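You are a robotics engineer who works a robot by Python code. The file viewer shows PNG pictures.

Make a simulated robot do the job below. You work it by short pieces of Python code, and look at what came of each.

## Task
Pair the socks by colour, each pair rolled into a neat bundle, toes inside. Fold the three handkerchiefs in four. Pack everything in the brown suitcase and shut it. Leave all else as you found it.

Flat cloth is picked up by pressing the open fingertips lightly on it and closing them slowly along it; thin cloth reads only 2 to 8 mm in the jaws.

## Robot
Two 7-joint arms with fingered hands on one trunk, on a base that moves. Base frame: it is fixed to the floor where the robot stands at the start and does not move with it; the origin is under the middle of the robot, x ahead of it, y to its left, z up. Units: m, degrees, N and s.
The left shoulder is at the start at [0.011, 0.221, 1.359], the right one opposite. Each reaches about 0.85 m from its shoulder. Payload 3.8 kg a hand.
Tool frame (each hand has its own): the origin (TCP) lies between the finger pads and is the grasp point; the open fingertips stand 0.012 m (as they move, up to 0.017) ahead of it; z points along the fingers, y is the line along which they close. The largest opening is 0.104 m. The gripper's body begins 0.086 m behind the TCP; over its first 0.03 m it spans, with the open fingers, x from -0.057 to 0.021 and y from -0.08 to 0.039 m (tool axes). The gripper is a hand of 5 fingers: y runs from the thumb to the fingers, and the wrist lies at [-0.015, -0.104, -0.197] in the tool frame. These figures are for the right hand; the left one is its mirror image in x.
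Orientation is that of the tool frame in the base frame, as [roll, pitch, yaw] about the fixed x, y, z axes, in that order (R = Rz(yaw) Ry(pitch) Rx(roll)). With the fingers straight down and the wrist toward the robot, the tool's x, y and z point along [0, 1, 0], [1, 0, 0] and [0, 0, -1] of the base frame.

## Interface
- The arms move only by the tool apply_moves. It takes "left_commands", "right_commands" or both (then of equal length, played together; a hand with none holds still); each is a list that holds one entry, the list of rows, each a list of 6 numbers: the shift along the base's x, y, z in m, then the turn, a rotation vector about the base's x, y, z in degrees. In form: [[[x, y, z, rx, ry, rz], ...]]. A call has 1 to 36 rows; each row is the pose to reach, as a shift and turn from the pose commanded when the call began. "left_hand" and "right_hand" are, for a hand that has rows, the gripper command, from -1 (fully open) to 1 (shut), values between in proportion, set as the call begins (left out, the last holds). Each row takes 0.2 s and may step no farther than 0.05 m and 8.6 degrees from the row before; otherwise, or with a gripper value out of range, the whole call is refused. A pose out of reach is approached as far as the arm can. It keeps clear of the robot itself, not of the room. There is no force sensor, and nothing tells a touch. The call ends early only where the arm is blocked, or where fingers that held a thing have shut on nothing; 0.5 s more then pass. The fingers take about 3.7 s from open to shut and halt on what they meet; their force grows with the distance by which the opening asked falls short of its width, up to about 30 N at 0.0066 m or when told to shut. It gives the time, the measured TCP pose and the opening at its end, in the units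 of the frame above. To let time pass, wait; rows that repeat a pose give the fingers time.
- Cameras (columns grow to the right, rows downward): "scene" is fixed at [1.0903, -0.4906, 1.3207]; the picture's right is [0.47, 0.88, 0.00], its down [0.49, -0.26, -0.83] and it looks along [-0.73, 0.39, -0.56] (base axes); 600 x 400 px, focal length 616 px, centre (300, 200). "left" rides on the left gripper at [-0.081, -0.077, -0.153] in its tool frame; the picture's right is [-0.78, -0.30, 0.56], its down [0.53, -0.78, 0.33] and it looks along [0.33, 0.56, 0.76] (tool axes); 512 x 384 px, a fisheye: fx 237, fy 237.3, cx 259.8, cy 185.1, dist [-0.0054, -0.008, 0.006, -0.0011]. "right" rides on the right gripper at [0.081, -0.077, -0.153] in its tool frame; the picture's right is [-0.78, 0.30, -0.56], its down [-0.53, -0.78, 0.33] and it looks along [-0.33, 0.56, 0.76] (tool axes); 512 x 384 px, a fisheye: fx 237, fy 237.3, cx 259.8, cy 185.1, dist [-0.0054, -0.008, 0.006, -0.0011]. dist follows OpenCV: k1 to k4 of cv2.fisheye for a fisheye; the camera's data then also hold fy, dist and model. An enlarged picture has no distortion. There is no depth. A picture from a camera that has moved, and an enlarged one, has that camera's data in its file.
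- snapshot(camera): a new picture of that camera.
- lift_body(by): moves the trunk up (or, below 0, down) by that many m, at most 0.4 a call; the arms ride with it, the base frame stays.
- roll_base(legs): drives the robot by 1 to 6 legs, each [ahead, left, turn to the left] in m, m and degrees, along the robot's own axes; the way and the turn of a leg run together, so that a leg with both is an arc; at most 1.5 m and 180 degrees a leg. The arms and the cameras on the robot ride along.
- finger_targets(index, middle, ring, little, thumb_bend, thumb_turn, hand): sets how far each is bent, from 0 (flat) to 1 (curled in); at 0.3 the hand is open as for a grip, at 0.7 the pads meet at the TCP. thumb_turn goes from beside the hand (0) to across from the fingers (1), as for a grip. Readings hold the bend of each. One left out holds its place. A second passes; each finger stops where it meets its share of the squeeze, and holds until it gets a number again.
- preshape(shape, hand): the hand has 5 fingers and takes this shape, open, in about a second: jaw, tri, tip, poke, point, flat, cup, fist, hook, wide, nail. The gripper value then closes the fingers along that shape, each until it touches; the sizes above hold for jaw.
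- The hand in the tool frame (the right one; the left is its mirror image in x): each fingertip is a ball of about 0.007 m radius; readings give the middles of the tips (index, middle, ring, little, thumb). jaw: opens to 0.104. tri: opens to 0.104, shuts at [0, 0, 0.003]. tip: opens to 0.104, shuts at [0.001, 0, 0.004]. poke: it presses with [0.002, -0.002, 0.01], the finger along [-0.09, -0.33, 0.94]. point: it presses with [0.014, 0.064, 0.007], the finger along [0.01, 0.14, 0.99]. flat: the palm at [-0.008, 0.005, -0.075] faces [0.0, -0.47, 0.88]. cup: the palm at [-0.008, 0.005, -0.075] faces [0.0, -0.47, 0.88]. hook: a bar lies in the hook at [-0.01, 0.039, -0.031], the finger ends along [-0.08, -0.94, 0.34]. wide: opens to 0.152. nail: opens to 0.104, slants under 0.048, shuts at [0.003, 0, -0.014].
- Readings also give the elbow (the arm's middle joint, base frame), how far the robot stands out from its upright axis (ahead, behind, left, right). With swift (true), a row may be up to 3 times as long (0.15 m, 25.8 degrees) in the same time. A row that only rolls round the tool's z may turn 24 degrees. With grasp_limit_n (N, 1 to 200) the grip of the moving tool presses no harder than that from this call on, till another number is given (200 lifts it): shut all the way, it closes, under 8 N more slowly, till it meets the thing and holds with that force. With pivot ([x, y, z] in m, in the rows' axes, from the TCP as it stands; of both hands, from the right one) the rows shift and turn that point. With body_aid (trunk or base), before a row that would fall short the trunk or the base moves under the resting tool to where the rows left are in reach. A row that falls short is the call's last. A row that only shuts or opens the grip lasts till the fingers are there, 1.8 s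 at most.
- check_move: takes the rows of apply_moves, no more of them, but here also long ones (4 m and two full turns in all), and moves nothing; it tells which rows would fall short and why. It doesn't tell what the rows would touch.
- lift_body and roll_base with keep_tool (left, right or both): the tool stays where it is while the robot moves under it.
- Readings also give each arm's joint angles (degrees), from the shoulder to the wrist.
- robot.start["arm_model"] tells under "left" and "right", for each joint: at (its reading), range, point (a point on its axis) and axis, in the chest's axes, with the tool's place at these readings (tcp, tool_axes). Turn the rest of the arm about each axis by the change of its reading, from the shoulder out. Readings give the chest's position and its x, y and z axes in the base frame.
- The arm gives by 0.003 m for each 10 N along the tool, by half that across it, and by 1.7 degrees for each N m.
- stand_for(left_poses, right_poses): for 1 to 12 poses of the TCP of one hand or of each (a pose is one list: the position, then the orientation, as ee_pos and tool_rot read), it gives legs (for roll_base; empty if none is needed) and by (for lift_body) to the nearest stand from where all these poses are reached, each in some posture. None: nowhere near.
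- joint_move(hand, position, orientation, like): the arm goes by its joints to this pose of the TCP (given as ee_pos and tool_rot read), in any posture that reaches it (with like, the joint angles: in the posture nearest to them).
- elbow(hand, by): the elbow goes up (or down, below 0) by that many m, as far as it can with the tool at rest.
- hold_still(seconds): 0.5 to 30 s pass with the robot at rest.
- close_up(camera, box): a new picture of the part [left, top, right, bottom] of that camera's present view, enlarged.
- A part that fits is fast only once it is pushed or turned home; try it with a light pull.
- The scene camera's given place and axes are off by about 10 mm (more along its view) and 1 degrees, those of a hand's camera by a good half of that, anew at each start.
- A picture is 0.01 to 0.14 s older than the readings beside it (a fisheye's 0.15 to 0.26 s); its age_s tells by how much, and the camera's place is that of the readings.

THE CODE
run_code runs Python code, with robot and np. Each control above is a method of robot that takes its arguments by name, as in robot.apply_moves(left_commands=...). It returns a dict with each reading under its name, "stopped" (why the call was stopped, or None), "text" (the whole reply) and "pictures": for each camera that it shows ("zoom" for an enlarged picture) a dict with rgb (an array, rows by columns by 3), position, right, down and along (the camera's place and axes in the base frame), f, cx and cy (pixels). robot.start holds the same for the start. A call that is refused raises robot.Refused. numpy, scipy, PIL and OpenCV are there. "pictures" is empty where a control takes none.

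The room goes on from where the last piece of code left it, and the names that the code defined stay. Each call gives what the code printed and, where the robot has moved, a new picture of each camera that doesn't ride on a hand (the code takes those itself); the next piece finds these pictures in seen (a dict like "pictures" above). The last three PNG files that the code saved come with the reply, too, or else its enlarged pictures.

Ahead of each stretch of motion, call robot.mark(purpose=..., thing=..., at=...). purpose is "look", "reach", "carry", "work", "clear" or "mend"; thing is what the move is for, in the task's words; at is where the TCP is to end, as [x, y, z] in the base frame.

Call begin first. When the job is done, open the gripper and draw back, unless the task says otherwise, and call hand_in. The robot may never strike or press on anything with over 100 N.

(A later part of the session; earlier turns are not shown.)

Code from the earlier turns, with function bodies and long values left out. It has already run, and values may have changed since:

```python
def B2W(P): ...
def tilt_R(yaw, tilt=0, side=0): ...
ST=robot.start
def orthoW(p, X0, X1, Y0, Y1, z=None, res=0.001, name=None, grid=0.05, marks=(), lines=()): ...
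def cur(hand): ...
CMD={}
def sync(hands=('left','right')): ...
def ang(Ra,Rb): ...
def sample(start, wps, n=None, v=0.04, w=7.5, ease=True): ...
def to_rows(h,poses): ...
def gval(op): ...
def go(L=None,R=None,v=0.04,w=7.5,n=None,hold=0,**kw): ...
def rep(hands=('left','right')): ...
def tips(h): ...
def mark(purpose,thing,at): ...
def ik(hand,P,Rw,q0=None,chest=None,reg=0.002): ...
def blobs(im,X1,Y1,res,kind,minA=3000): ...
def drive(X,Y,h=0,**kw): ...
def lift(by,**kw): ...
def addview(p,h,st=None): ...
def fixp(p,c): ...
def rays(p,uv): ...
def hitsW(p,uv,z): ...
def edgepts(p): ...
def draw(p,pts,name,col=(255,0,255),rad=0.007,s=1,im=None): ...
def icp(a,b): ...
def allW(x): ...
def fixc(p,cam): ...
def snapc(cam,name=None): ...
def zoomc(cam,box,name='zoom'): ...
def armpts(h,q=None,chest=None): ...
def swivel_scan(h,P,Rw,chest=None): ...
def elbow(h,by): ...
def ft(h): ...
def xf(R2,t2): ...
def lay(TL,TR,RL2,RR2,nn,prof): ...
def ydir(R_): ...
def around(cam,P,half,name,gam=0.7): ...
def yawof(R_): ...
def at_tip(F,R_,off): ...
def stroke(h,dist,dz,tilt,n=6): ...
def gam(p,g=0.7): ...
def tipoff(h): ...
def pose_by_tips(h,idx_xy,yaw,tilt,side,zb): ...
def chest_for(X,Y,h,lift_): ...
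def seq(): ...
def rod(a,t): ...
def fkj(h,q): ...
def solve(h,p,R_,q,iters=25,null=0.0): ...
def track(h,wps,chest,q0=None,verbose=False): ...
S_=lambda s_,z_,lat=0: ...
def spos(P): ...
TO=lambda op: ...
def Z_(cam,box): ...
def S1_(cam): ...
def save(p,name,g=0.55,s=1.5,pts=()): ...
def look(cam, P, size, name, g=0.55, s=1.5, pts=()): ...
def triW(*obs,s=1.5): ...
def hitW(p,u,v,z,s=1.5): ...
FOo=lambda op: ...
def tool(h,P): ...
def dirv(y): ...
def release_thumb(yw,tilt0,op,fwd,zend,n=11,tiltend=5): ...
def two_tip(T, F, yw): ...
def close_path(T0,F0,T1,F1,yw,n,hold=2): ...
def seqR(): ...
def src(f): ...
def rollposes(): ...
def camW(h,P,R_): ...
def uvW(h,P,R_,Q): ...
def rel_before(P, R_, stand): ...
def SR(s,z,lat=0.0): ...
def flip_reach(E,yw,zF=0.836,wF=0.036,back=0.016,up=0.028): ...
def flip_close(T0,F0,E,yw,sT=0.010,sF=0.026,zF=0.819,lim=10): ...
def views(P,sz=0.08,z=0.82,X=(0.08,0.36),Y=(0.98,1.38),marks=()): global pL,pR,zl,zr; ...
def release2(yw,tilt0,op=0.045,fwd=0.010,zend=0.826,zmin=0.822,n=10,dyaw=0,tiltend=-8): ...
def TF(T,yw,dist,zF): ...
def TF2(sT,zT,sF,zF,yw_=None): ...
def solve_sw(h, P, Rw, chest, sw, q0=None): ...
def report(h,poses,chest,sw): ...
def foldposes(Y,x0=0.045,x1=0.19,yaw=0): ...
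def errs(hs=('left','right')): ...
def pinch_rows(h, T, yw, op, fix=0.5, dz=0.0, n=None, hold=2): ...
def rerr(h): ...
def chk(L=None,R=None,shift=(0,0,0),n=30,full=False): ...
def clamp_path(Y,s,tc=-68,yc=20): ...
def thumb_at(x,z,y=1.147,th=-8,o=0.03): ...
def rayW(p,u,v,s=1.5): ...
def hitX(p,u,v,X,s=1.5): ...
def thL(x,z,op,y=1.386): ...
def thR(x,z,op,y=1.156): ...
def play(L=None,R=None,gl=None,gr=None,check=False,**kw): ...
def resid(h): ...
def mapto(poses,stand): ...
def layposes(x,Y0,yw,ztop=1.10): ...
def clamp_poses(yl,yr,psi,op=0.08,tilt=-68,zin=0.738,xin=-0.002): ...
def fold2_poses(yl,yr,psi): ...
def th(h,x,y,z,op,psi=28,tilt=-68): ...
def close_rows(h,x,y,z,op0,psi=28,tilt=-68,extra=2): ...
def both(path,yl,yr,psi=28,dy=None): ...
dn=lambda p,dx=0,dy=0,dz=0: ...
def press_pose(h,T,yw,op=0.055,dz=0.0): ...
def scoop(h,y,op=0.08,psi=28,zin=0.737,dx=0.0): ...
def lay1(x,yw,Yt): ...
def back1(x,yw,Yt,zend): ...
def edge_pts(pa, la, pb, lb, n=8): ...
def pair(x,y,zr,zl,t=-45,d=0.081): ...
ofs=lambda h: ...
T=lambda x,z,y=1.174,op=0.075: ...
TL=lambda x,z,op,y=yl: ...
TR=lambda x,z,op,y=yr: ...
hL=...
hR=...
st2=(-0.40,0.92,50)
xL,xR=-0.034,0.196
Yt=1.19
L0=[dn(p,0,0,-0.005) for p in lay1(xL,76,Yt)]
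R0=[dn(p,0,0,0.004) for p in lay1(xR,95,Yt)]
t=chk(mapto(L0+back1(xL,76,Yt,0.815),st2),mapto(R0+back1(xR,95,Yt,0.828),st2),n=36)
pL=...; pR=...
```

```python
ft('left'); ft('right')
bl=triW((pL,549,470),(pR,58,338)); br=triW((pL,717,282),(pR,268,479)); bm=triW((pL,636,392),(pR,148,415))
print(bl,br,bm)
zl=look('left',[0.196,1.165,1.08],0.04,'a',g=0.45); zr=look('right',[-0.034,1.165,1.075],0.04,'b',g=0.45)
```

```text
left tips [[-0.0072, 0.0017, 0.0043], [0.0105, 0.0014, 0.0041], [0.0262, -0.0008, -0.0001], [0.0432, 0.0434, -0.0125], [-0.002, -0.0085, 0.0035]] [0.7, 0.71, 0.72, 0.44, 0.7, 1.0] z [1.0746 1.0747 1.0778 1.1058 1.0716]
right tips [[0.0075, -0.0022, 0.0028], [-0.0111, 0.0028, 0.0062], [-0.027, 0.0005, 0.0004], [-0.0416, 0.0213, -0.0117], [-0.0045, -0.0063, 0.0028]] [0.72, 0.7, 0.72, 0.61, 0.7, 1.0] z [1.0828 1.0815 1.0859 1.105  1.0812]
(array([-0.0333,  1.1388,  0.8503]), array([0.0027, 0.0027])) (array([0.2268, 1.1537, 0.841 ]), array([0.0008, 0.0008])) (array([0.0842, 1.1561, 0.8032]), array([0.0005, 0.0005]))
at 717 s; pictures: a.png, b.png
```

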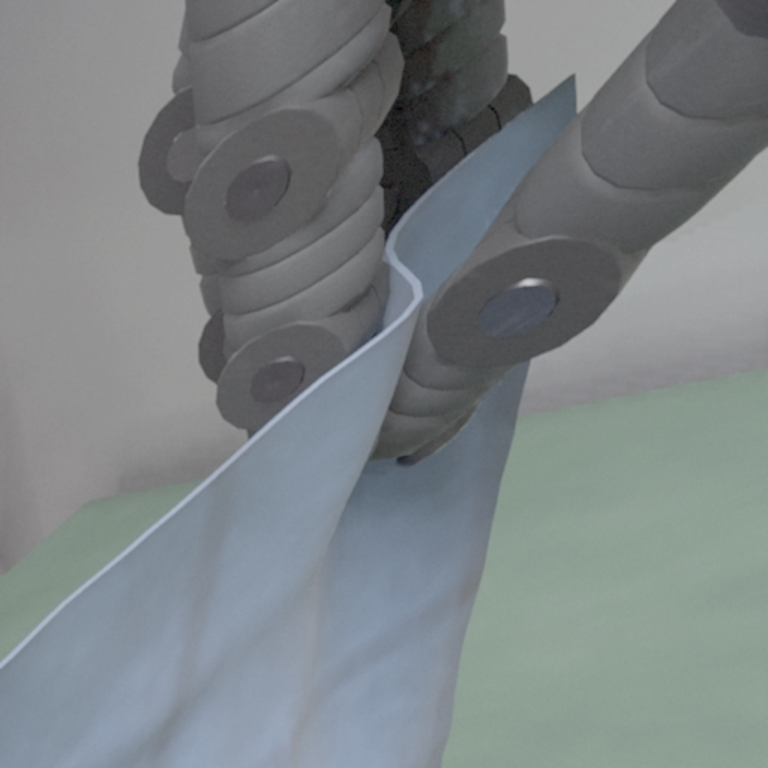

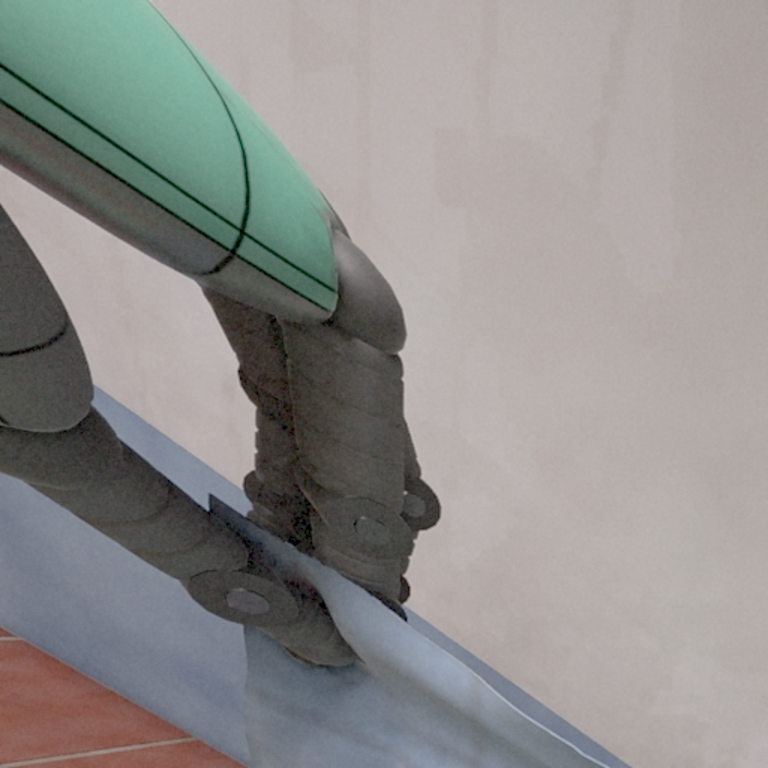

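```python
xL,xR=-0.041,0.187
L0=[dn(p,0,0,-0.005) for p in lay1(xL,76,Yt)]; R0=[dn(p,0,0,0.002) for p in lay1(xR,95,Yt)]
mark('work','blue handkerchief',R0[-1][0])
r=go(L0[1:],R0[1:],v=0.015,w=5)
pL=S1_('left'); pR=S1_('right')
orthoW(gam(pL,0.5),-0.1,0.3,1.05,1.45,z=0.803,res=0.0006,name='a',grid=0.025)
orthoW(gam(pR,0.5),-0.1,0.3,1.05,1.45,z=0.803,res=0.0006,name='b',grid=0.025)
save(pL,'c',0.5,1.5)
```

```text
t720.4 left [-0.0385  1.3278  0.9142] err [ 0.0025 -0.0022  0.0012] 0.4 deg open 0.0 q [91.2, 6.4, -109.1, 88.9, 33.8, -95.0, 117.0]
t720.4 right [0.1876 1.3286 0.9194] err [ 0.0006 -0.0014 -0.0006] 0.2 deg open 0.0 q [55.0, 27.7, -31.0, 57.5, 79.6, -53.0, -47.8]
at 720 s; pictures: scene, a.png, b.png, c.png
```

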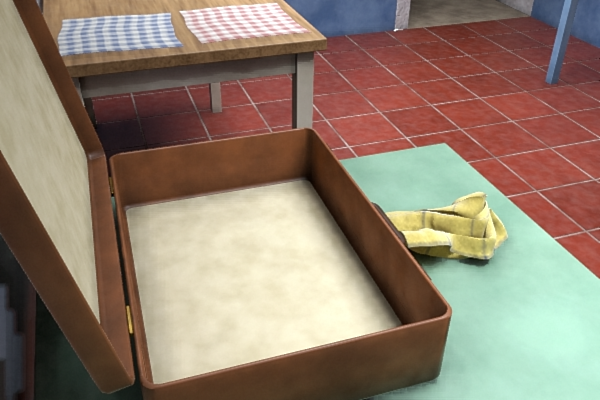

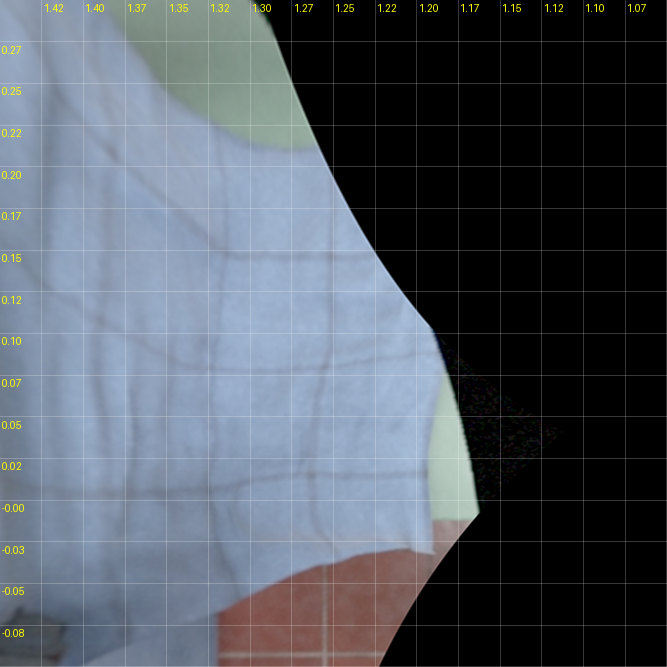

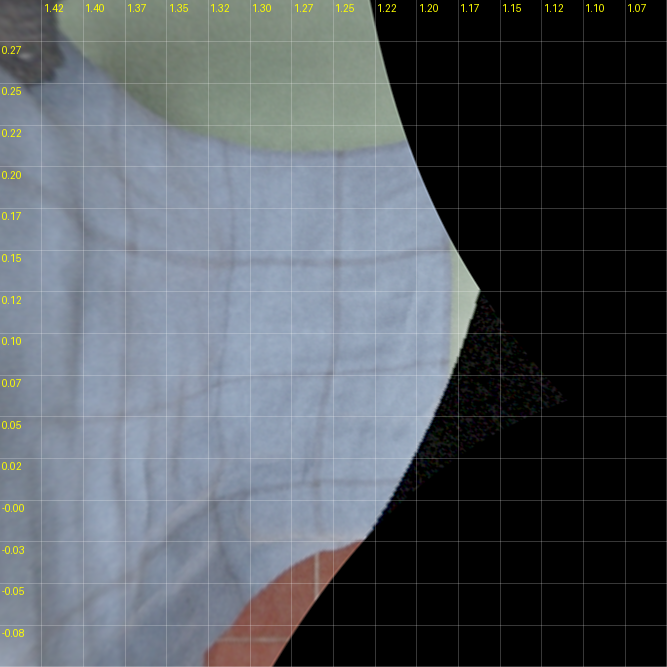

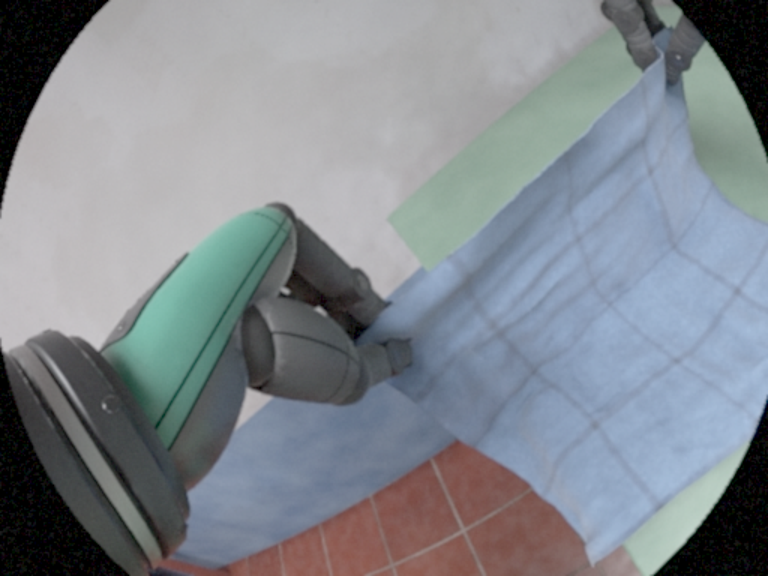

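```python
xL,xR=-0.034,0.194
L=[(np.array([xL,1.285,0.895]),tilt_R(76,-27)),(np.array([xL,1.25,0.86]),tilt_R(76,-33)),(np.array([xL,1.234,0.818]),tilt_R(76,-38))]
R=[(np.array([xR,1.275,0.898]),tilt_R(95,-27)),(np.array([xR,1.236,0.865]),tilt_R(95,-33)),(np.array([xR,1.216,0.829]),tilt_R(95,-34))]
t=chk(L,R); print(t)
mark('work','blue handkerchief',R[-1][0])
r=go(L,R,v=0.015,w=5)
zl=look('left',[0.08,1.22,0.815],0.11,'a',g=0.45); zr=look('right',[0.08,1.22,0.815],0.11,'b',g=0.45)
```

```text
every row is in reach
t723.5 left [-0.0311  1.2317  0.8204] err [ 0.0029 -0.0023  0.0024] 0.4 deg open 0.0 q [59.9, -9.7, -106.7, 69.9, -6.8, -108.4, 116.5]
t723.5 right [0.1942 1.2145 0.8284] err [ 0.0002 -0.0015 -0.0006] 0.4 deg open 0.0 q [26.7, 33.0, -10.9, 65.7, 103.0, -49.9, -79.1]
at 723 s; pictures: scene, a.png, b.png
```

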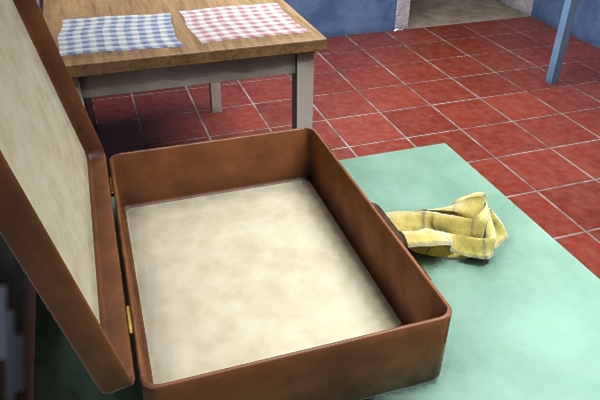

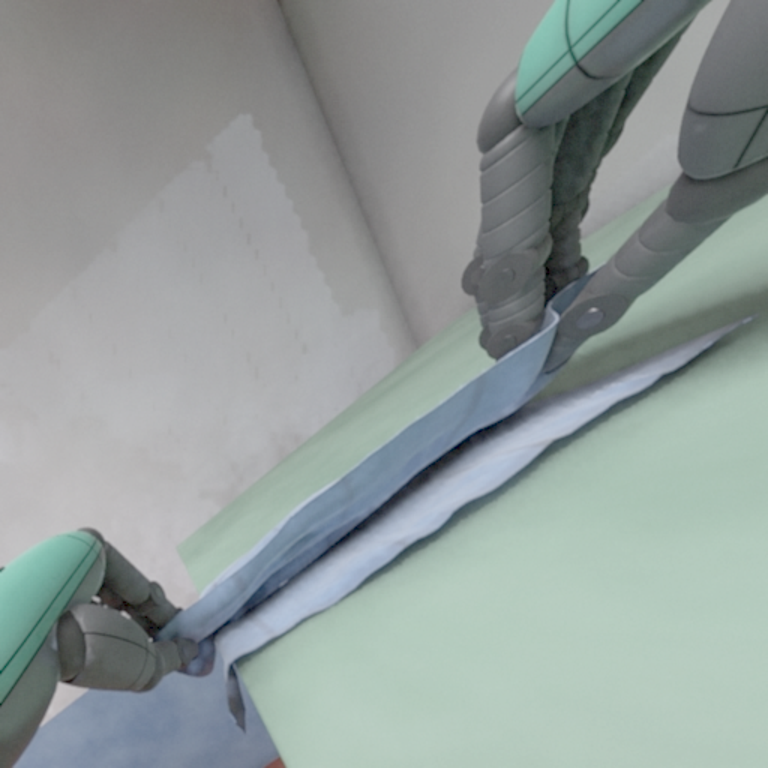

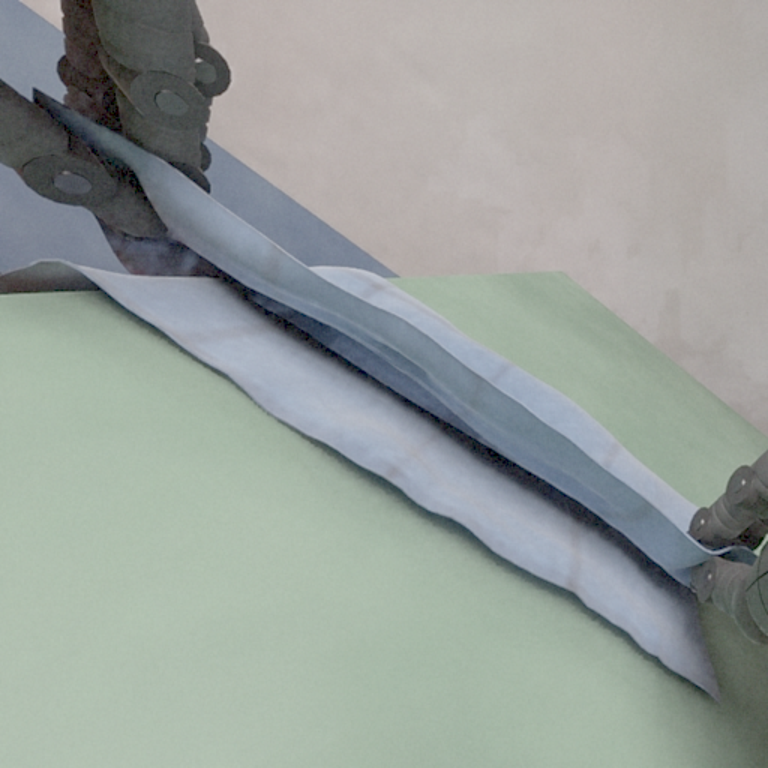

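```python
print('free far corner',triW((zl,757,317),(zr,719,700)))
print('free mid',hitW(zr,385,478,0.803),'free near',hitW(zr,190,352,0.804),'free far',hitW(zr,572,592,0.803))
for nm,b in [('held near',(277,248)),('held mid',(492,383)),('held far',(612,470))]:
    ln=np.array([(178,615),(232,572),(290,516),(335,483),(420,420),(495,362),(545,322)],float)
    tb=np.linspace(0,len(ln)-1,150); A=np.c_[np.interp(tb,range(len(ln)),ln[:,0]),np.interp(tb,range(len(ln)),ln[:,1])]
    res=[triW((zl,*a),(zr,*b)) for a in A]
    print(nm,[ (r_[0].round(3).tolist(),float(r_[1][0])) for r_ in sorted(res,key=lambda x:x[1][0])[:3]])
print('crease lines',hitW(zr,385,287,0.815),hitW(zr,510,368,0.815),hitW(zr,615,450,0.815))
print('left corner',[hitX(zr,35,90,x) for x in (-0.05,-0.06)],'right corner',[hitX(zl,598,268,x) for x in (0.215,0.225)])
```

```text
free far corner (array([0.2208, 1.1722, 0.8053]), array([0.0006, 0.0006]))
free mid [0.0819 1.1852 0.803 ] free near [0.0199 1.1879 0.804 ] free far [0.1536 1.1837 0.803 ]
held near [([0.029, 1.191, 0.846], 0.0), ([0.03, 1.19, 0.847], 0.0), ([0.028, 1.193, 0.846], 0.0001)]
held mid [([0.091, 1.2, 0.846], 0.0), ([0.09, 1.202, 0.845], 0.0001), ([0.091, 1.198, 0.846], 0.0002)]
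held far [([0.139, 1.2, 0.845], 0.0), ([0.14, 1.201, 0.844], 0.0001), ([0.139, 1.198, 0.845], 0.0001)]
crease lines [0.0118 1.2821 0.815 ] [0.0752 1.2896 0.815 ] [0.1435 1.2813 0.815 ]
left corner [array([-0.05  ,  1.2109,  0.8344]), array([-0.06  ,  1.2199,  0.8297])] right corner [array([0.215 , 1.2006, 0.8489]), array([0.225 , 1.2071, 0.847 ])]
at 723 s; pictures: none, as the robot has not moved
```

```python
L=[(np.array([xL,1.222,0.815]),tilt_R(76,-42))]; R=[(np.array([xR,1.209,0.828]),tilt_R(95,-38))]
L2=[(np.array([xL-0.035,1.208,0.815]),tilt_R(76,-36)),(np.array([xL-0.055,1.195,0.84]),tilt_R(76,-28))]
R2=[(np.array([xR+0.042,1.195,0.829]),tilt_R(95,-31)),(np.array([xR+0.056,1.183,0.858]),tilt_R(95,-24))]
t=chk(L+L2,R+R2); print(t)
if t.startswith('every'):
    r=go(L,R,v=0.008,w=3)
    mark('clear','blue handkerchief',R2[-1][0])
    r=play([CMD['left']]*2,[CMD['right']]*2,gl=gval(0.024),gr=gval(0.024))
    r=go(L2,R2,v=0.012,w=5)
    pL=S1_('left'); pR=S1_('right')
    save(pL,'a',0.5,1.5); save(pR,'b',0.5,1.5)
    orthoW(gam(pR,0.5),-0.1,0.3,1.05,1.45,z=0.805,res=0.0006,name='c',grid=0.025)
```

```text
every row is in reach
t724.4 left [-0.0317  1.2197  0.8172] err [ 0.0023 -0.0023  0.0022] 0.3 deg open 0.0 q [56.1, -12.0, -107.1, 66.2, -13.2, -109.7, 116.4]
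t724.4 right [0.1944 1.2076 0.8273] err [ 0.0004 -0.0014 -0.0007] 0.5 deg open 0.0 q [24.6, 31.3, -7.1, 64.5, 107.4, -51.4, -85.4]
t726.5 left [-0.034   1.2205  0.8146] err [-0.     -0.0015 -0.0004] 0.2 deg open 0.0249 q [55.8, -11.7, -107.1, 66.4, -13.5, -109.7, 116.3]
t726.5 right [0.1937 1.208  0.8282] err [-0.0003 -0.001   0.0002] 0.2 deg open 0.0238 q [24.9, 31.3, -7.2, 64.2, 107.5, -52.1, -85.7]
t728.5 left [-0.0892  1.1937  0.8408] err [-0.0002 -0.0013  0.0008] 0.4 deg open 0.0249 q [47.1, 1.2, -91.6, 93.0, -20.2, -115.2, 102.1]
t728.5 right [0.2506 1.1817 0.8585] err [ 0.0006 -0.0013  0.0005] 0.1 deg open 0.0238 q [37.2, 39.6, -15.9, 59.4, 97.2, -57.5, -70.6]
at 729 s; pictures: scene, a.png, b.png, c.png
```

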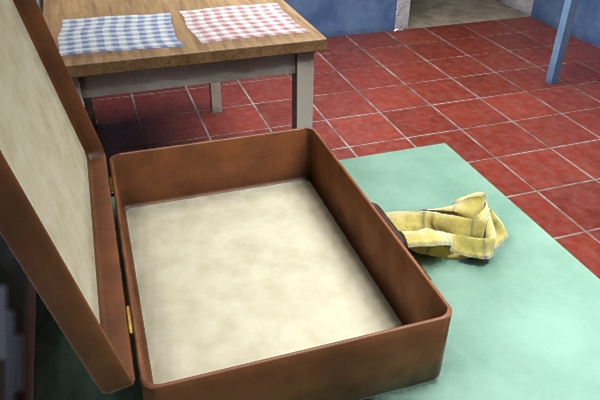

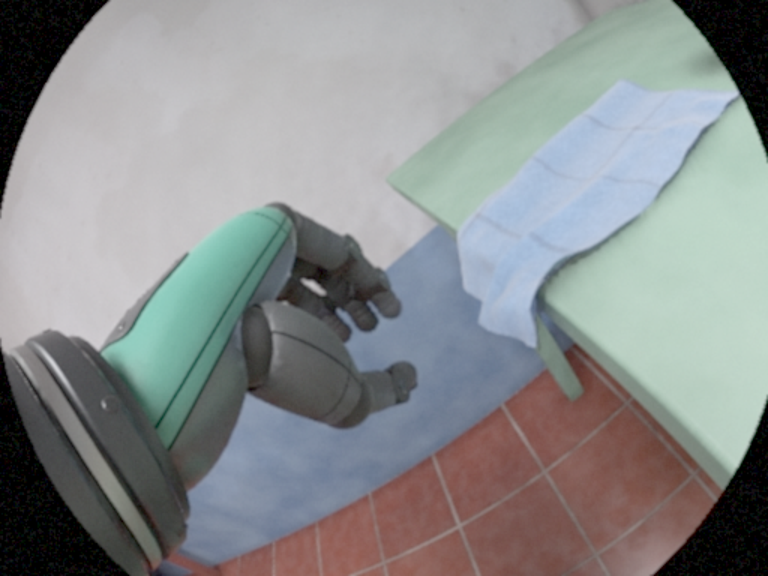

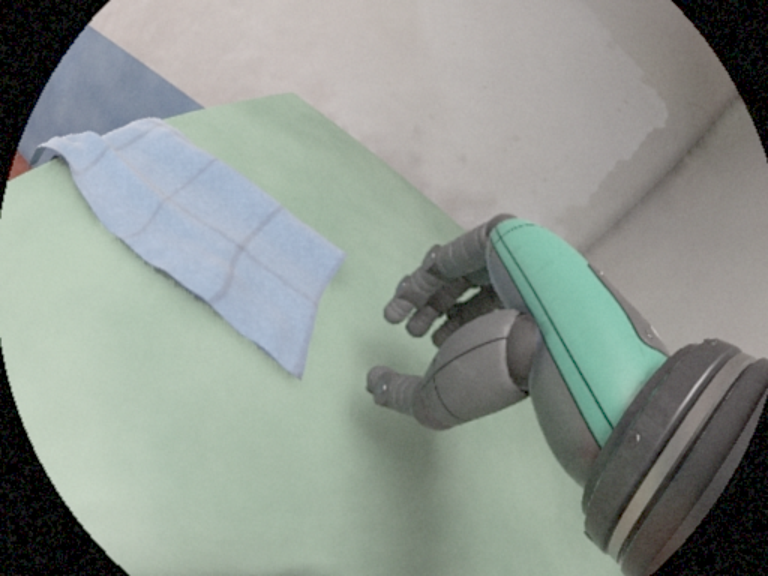

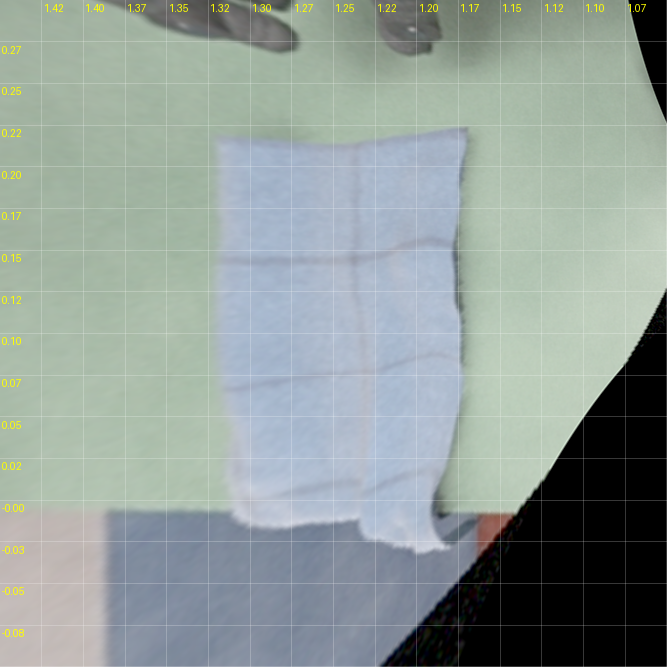

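```python
stand=(-0.49,1.20,0); psi=28
preL=[(np.array([-0.075,1.30,0.87]),tilt_R(-24,-56))]; preR=[(np.array([-0.075,1.185,0.87]),tilt_R(30,-56))]
upL=[(np.array([-0.11,1.21,0.865]),tilt_R(65,-30))]; upR=[(np.array([0.20,1.18,0.905]),tilt_R(90,-22))]
L=upL+mapto(preL,stand); R=upR+mapto(preR,stand)
t=chk(L,R); print(t)
if t.startswith('every'):
    mark('reach','blue handkerchief',preR[0][0])
    r=go(L,R,v=0.035,w=7,gl=gval(0.085),gr=gval(0.08))
    print(B2W(ST['left_elbow']),B2W(ST['right_elbow']),ST['stands out'])
    if not r.get('stopped') and ST['stands out'][2]<0.545:
        r=drive(*stand); print(r.get('stopped'))
    print(B2W(ST['left_elbow']),B2W(ST['right_elbow']),ST['stands out'])
    zl=look('left',[-0.02,1.245,0.78],0.10,'a',g=0.45); zr=look('right',[-0.02,1.245,0.78],0.10,'b',g=0.45)
```

```text
every row is in reach
t731.6 left [-0.2106  1.3063  0.8699] err [ 0.0003 -0.0007 -0.0001] 0.2 deg open 0.0853 q [63.7, 58.5, -120.7, 119.9, -72.7, -67.5, 129.9]
t731.6 right [-0.1224  1.2333  0.8713] err [-0.0002 -0.0006  0.0013] 0.3 deg open 0.0824 q [-16.3, 21.0, -27.6, 116.7, 41.7, 5.9, -34.5]
[-0.6399  1.3452  1.0999] [-0.1854  0.6877  0.935 ] [0.47, 0.36, 0.53, 0.38]
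base [-0.4925  1.1946  0.    ]
t734.6 left [-0.0744  1.299   0.8697] err [0. 0. 0.] 0.0 deg open 0.0853 q [63.7, 58.4, -120.7, 120.0, -72.6, -67.6, 129.8]
t734.6 right [-0.0747  1.184   0.8704] err [0. 0. 0.] 0.0 deg open 0.0824 q [-16.2, 21.2, -27.6, 116.8, 41.8, 5.8, -34.4]
None
[-0.3179  1.6547  1.1   ] [-0.5352  0.8839  0.9349] [0.47, 0.37, 0.53, 0.38]
at 735 s; pictures: scene, a.png, b.png
```

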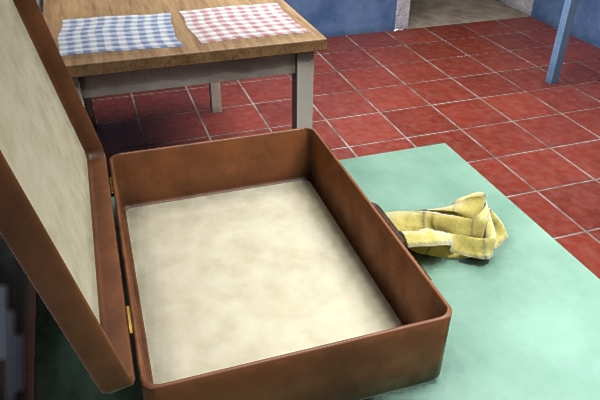

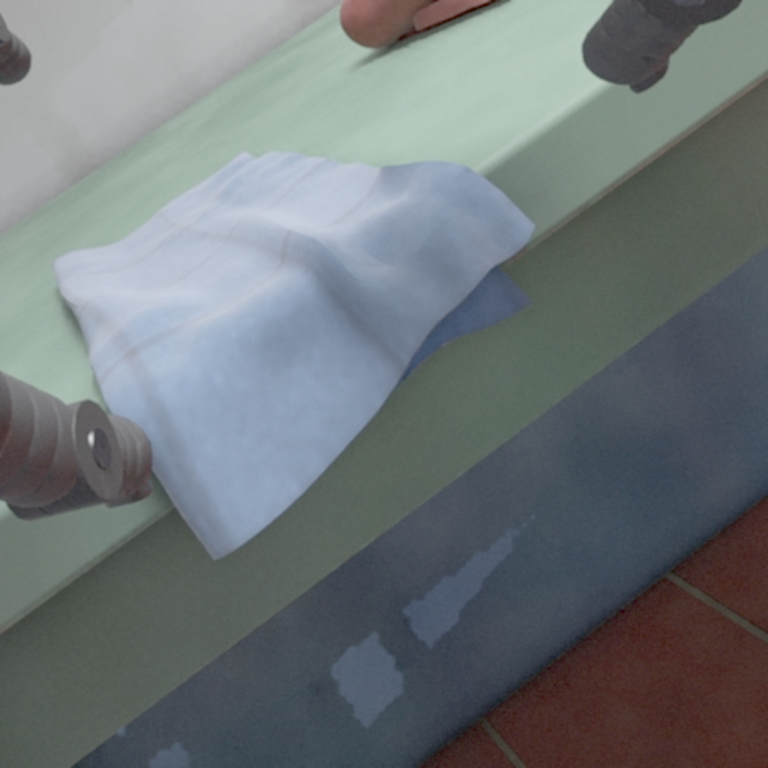

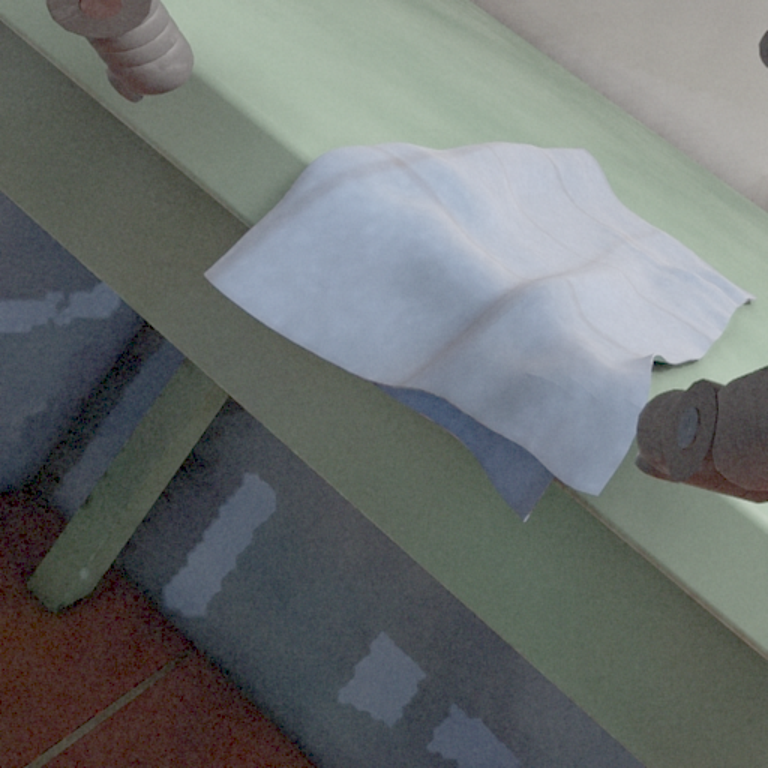

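```python
for nm,a,b in [('top corner',(535,228),(597,495)),('bottom corner',(529,301),(526,521)),('crease end',(216,560),(205,275)),('top line end',(405,370),(405,387))]:
    print(nm,triW((zl,*a),(zr,*b)))
```

```text
top corner (array([-0.03  ,  1.1786,  0.7786]), array([0.0011, 0.0011]))
bottom corner (array([-0.0267,  1.191 ,  0.7596]), array([0.0004, 0.0004]))
crease end (array([-0.0342,  1.3111,  0.7575]), array([0.0009, 0.0009]))
top line end (array([-0.0409,  1.2381,  0.7733]), array([0.0013, 0.0013]))
at 735 s; pictures: none, as the robot has not moved
```

```python
def clamp_rows(h,y,zin,xend,zend,op0,op1,psi,tilt=-70,n=12,xin=-0.002):
    s=1 if h=='left' else -1; T=lambda x,z,op,yy=y: th(h,x,yy,z,op,psi,tilt); k=np.tan(np.radians(psi))*0.35
    app=[T(-0.064,zin+0.010,op0,y+s*0.06*k),T(-0.048,zin,op0,y+s*0.04*k),T(xin,zin,op0)]
    key=np.array([(xin,zin),(xin,max(zin,0.748)),(-0.016,0.753),(min(-0.027,(xend-0.016)/2),0.764),(xend+0.002,zend-0.010),(xend,zend)])
    sl=np.r_[0,np.cumsum(np.linalg.norm(np.diff(key,axis=0),axis=1))]; sc=[]
    for i in range(n):
        u=(i+1)/n*sl[-1]; sc.append(T(np.interp(u,sl,key[:,0]),np.interp(u,sl,key[:,1]),max(op1,op0-0.0056*(i+0.7))))
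    cl=[T(xend,zend,max(0,op1-0.0056*(i+0.7))) for i in range(int(np.ceil(op1/0.0056))+2)]
    return app,sc,cl
yl,yr=1.290,1.211
aL,sL,cL=clamp_rows('left',yl,0.738,-0.038,0.789,0.085,0.066,26); aR,sR,cR=clamp_rows('right',yr,0.738,-0.030,0.793,0.082,0.066,29)
t=chk(aL+sL+cL,aR+sR+cR,n=36); print(t)
if t.startswith('every'):
    mark('reach','blue handkerchief',sR[-1][0])
    r=go(aL,aR,v=0.02,w=5)
    if max(resid('left')[0],resid('right')[0])<0.004:
        r=play(sL,sR,gl=gval(0.066),gr=gval(0.066))
    zl=look('left',[-0.03,1.215,0.795],0.055,'a',g=0.45); zr=look('right',[-0.03,1.28,0.795],0.06,'b',g=0.45); z3=look('right',[-0.03,1.215,0.795],0.05,'c',g=0.45)
```

```text
every row is in reach
t737.5 left [0.011  1.2834 0.7867] err [-0.     -0.0002  0.0002] 0.1 deg open 0.0853 q [53.7, 34.1, -116.8, 75.4, -84.6, -77.9, 154.9]
t737.5 right [0.0102 1.2167 0.7851] err [-0.    -0.001  0.   ] 0.1 deg open 0.0824 q [12.8, 15.1, -47.7, 69.3, 32.2, 43.8, -13.6]
t740.3 left [-0.0278  1.2846  0.8286] err [ 0.0002 -0.0005  0.    ] 0.1 deg open 0.0664 q [56.7, 42.7, -118.4, 92.8, -84.7, -78.6, 146.1]
t740.3 right [-0.0201  1.215   0.8326] err [ 0.0001 -0.0014  0.    ] 0.2 deg open 0.0687 q [4.6, 20.1, -44.1, 87.5, 35.3, 35.6, -20.7]
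at 740 s; pictures: scene, a.png, b.png, c.png
```

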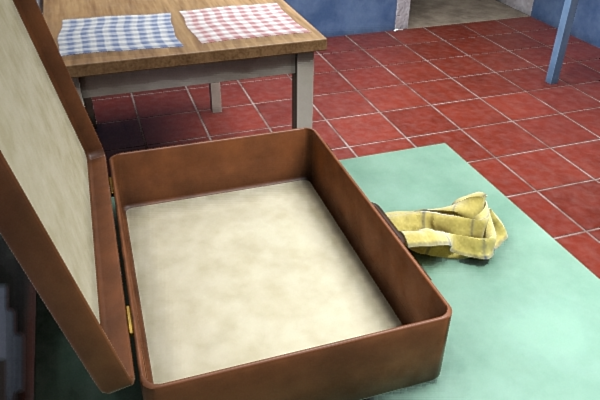

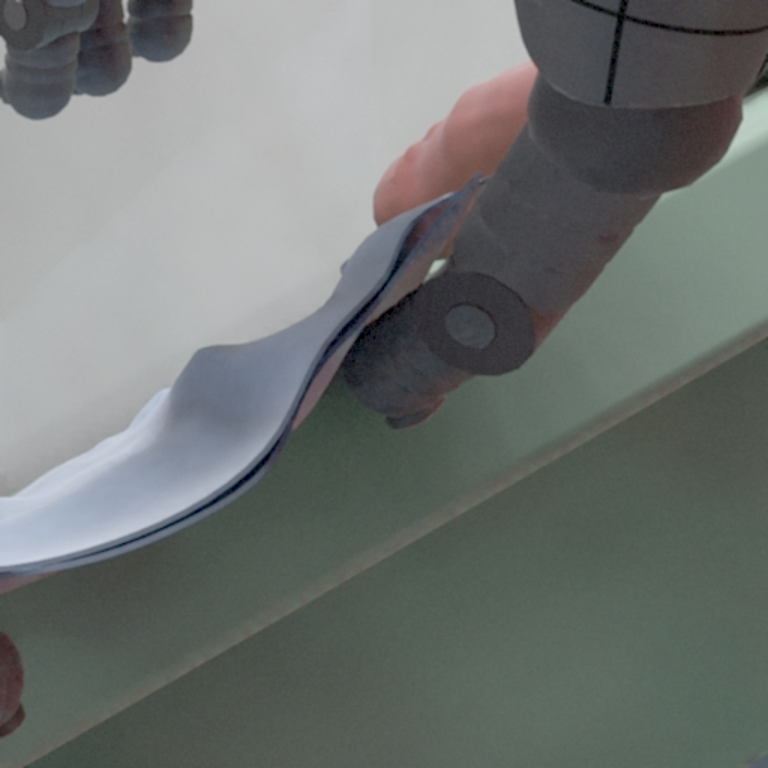

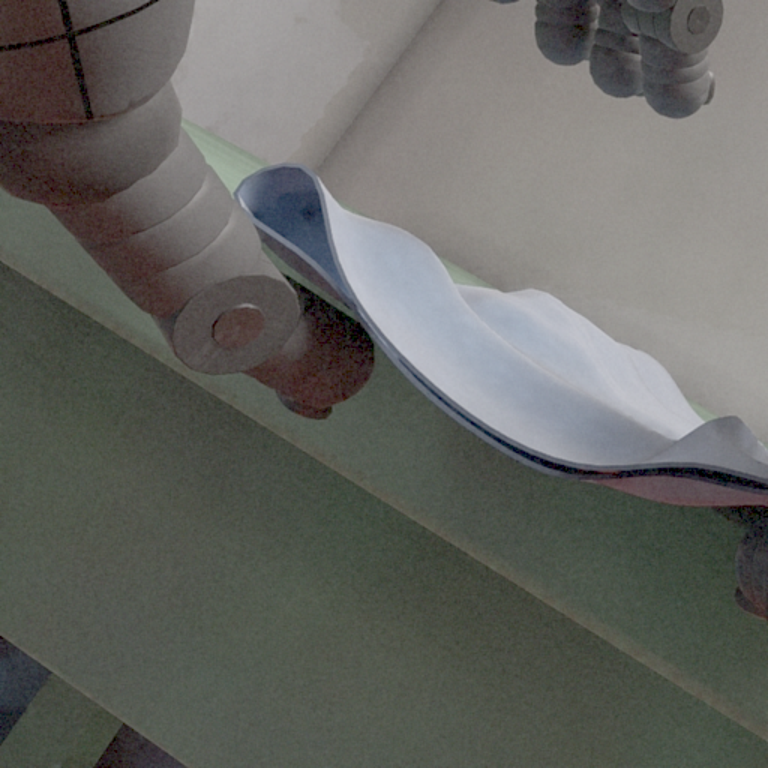

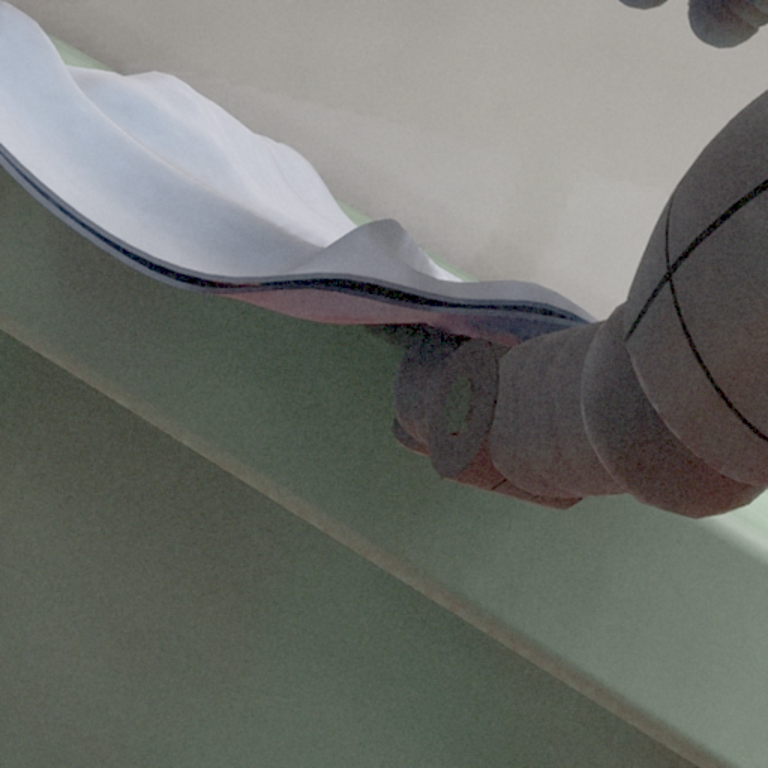

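```python
cR=[dn(p,-0.002,0,0) for p in cR]
r=play(cL,cR,gl=1,gr=1,grasp_limit_n=12); ft('left'); ft('right')
z3=look('left',[-0.03,1.215,0.795],0.055,'c',g=0.45)
up=[(-0.033,0.835,-60),(-0.015,0.95,-45),(-0.015,1.07,-33),(-0.05,1.088,-27)]
L,R=both(up,yl-0.012,yr-0.013); L[0]=dn(L[0],0,0.012,0); R[0]=dn(R[0],0,0.013,0); t=chk(L,R,n=36); print(t)
if t.startswith('every'):
    mark('work','blue handkerchief',R[-1][0])
    r=go(L,R,v=0.025,w=5)
    print(B2W(ST['left_elbow']),ST['stands out'])
    zl=look('left',[-0.03,1.23,0.88],0.12,'a',g=0.45); zr=look('right',[-0.03,1.23,0.88],0.12,'b',g=0.45)
```

```text
t743.5 left [-0.0384  1.2896  0.7978] err [-0.0003 -0.0004  0.0003] 0.2 deg open 0.0 q [52.7, 39.9, -118.6, 86.3, -86.6, -81.3, 149.0]
t743.5 right [-0.0327  1.2098  0.8027] err [-0.0006 -0.0011  0.0012] 0.4 deg open 0.0 q [4.7, 19.8, -46.0, 81.9, 33.5, 41.4, -18.4]
left tips [[-0.0049, 0.0042, 0.0039], [0.0121, 0.0011, 0.0029], [0.0279, -0.0005, 0.0008], [0.0425, 0.0009, -0.0117], [0.002, -0.0083, 0.0039]] [0.68, 0.71, 0.72, 0.72, 0.7, 1.0] z [0.8004 0.7979 0.7971 0.8026 0.7887]
right tips [[0.0061, 0.0011, 0.0037], [-0.0104, 0.0015, 0.0047], [-0.0268, 0.0002, 0.0007], [-0.0417, 0.0421, -0.0116], [0.0003, -0.0117, 0.0043]] [0.7, 0.71, 0.72, 0.44, 0.69, 1.0] z [0.8025 0.8025 0.8027 0.8463 0.7902]
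every row is in reach
t748.2 left [-0.0508  1.2762  1.0892] err [-0.0008 -0.0018  0.0012] 0.6 deg open 0.0 q [123.0, 67.2, -115.0, 142.2, 36.7, -45.3, 74.4]
t748.2 right [-0.0511  1.1968  1.0882] err [-0.0011 -0.0012  0.0002] 0.2 deg open 0.0 q [30.8, 12.3, -30.8, 137.5, 12.7, -88.2, 19.1]
[-0.3315  1.6779  1.2571] [0.5, 0.37, 0.55, 0.35]
at 749 s; pictures: scene, c.png, a.png, b.png
```

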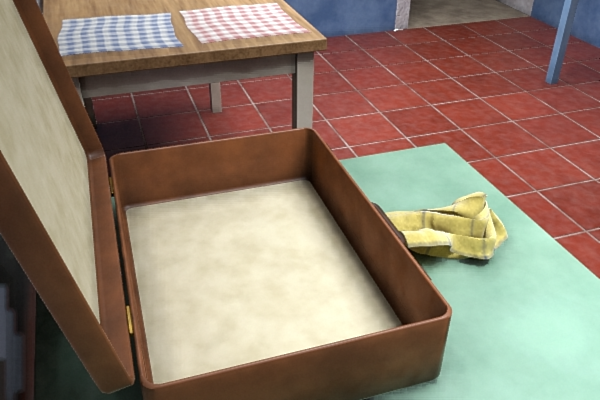

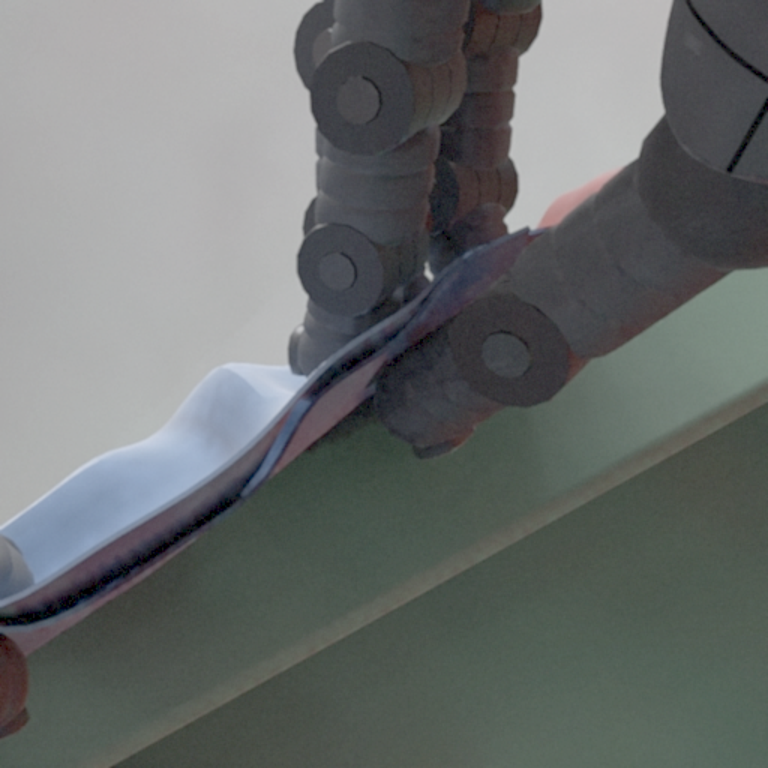

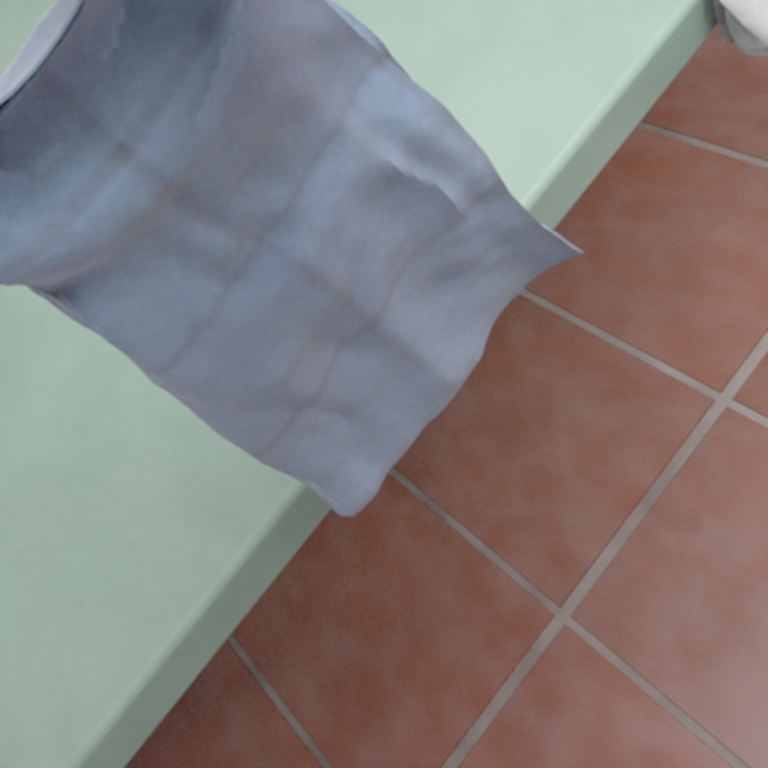

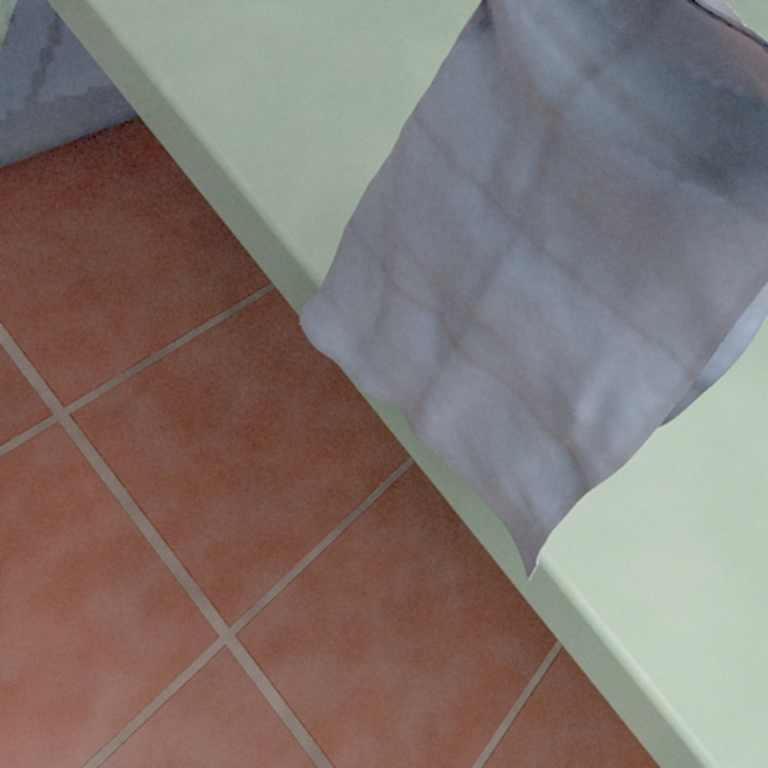

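```python
c1=triW((zl,583,253),(zr,530,579)); c2=triW((zl,346,517),(zr,301,320)); c3=triW((zl,372,324),(zr,457,345)); print(c1,c2,c3)
hang=1.088-(c3[0][2]-0.07); dz=float(np.clip(hang-0.272,-0.012,0.008)); print(hang,dz)
yl,yr=1.277,1.197
lay2=[(-0.058,1.06,-27),(-0.052,1.022+dz,-29),(-0.035,1.017+dz,-30),(0.03,1.011+dz,-32),(0.08,0.984+dz,-30),(0.102+dz/2,0.952+dz/2,-28),(0.10+dz/2,0.924+dz/2,-28)]
L,R=both(lay2,yl,yr); L=[dn(p,0,0,0.002) for p in L]; R=[dn(p,0,0,-0.002) for p in R]
t=chk(L,R,n=36); print(t)
if t.startswith('every'):
    r=go(L,R,v=0.015,w=5)
    pL=S1_('left'); pR=S1_('right')
    save(pL,'c',0.5,1.5)
    orthoW(gam(pL,0.5),-0.08,0.2,1.08,1.36,z=0.806,res=0.0005,name='a',grid=0.025)
    orthoW(gam(pR,0.5),-0.08,0.2,1.08,1.36,z=0.806,res=0.0005,name='b',grid=0.025)
```

```text
(array([-0.0575,  1.1448,  0.8496]), array([0.0092, 0.0092])) (array([-0.0354,  1.2775,  0.8019]), array([0.0036, 0.0036])) (array([-0.0466,  1.2216,  0.8948]), array([0.004, 0.004]))
0.2632000000000001 -0.008799999999999919
every row is in reach
t754.3 left [0.0949 1.2748 0.9239] err [-0.0007 -0.0022  0.0023] 0.6 deg open 0.0 q [93.9, 47.2, -114.6, 103.9, 0.0, -27.2, 95.6]
t754.3 right [0.0953 1.1965 0.9192] err [-0.0003 -0.0005  0.0016] 0.4 deg open 0.0 q [28.7, 14.7, -32.7, 99.8, 15.4, -47.1, 11.5]
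at 754 s; pictures: scene, c.png, a.png, b.png
```

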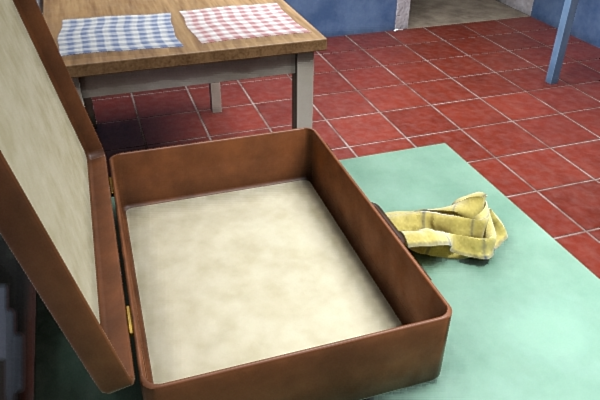

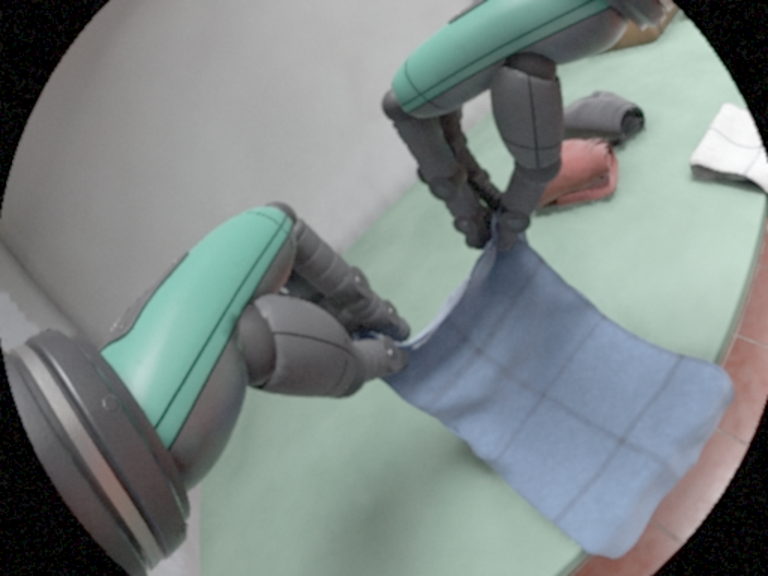

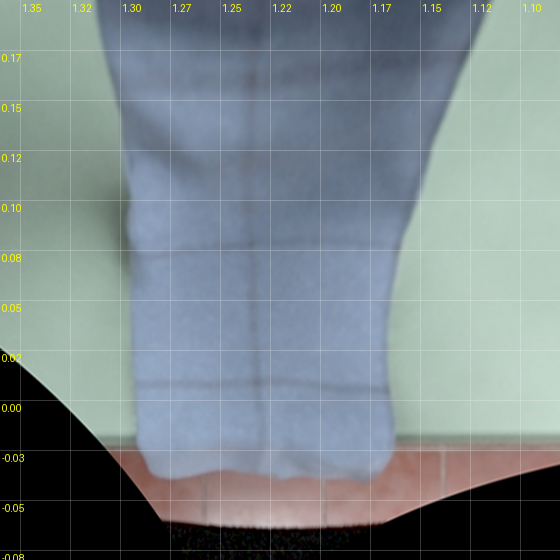

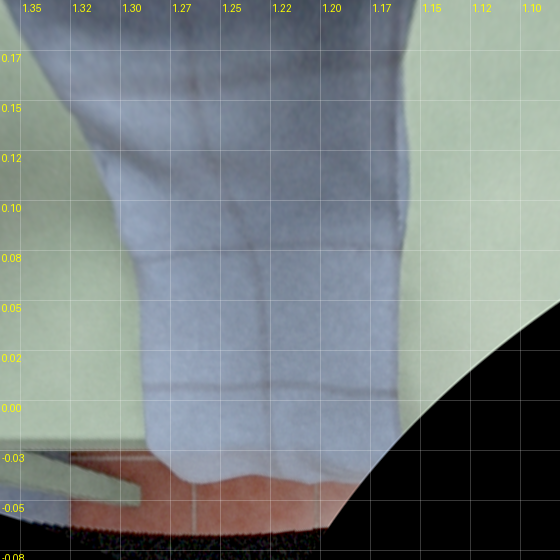

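```python
yl,yr=1.271,1.191
L,R=both([(0.052,0.912,-34),(0.004,0.880,-44),(-0.026,0.832,-54)],yl,yr)
t=chk(L,R); print(t)
mark('work','blue handkerchief',R[-1][0])
r=go(L,R,v=0.015,w=5)
zl=look('left',[-0.02,1.21,0.795],0.09,'a',g=0.45); zr=look('right',[-0.02,1.24,0.795],0.09,'b',g=0.45)
```

```text
every row is in reach
t757.1 left [-0.0257  1.2702  0.8319] err [ 0.0003 -0.0008 -0.0001] 0.3 deg open 0.0 q [55.6, 51.1, -107.9, 106.0, -74.7, -55.9, 134.4]
t757.1 right [-0.0267  1.1901  0.8317] err [-0.0007 -0.0009 -0.0003] 0.1 deg open 0.0 q [-9.6, 11.9, -25.0, 103.6, -7.5, 5.7, 11.8]
at 757 s; pictures: scene, a.png, b.png
```

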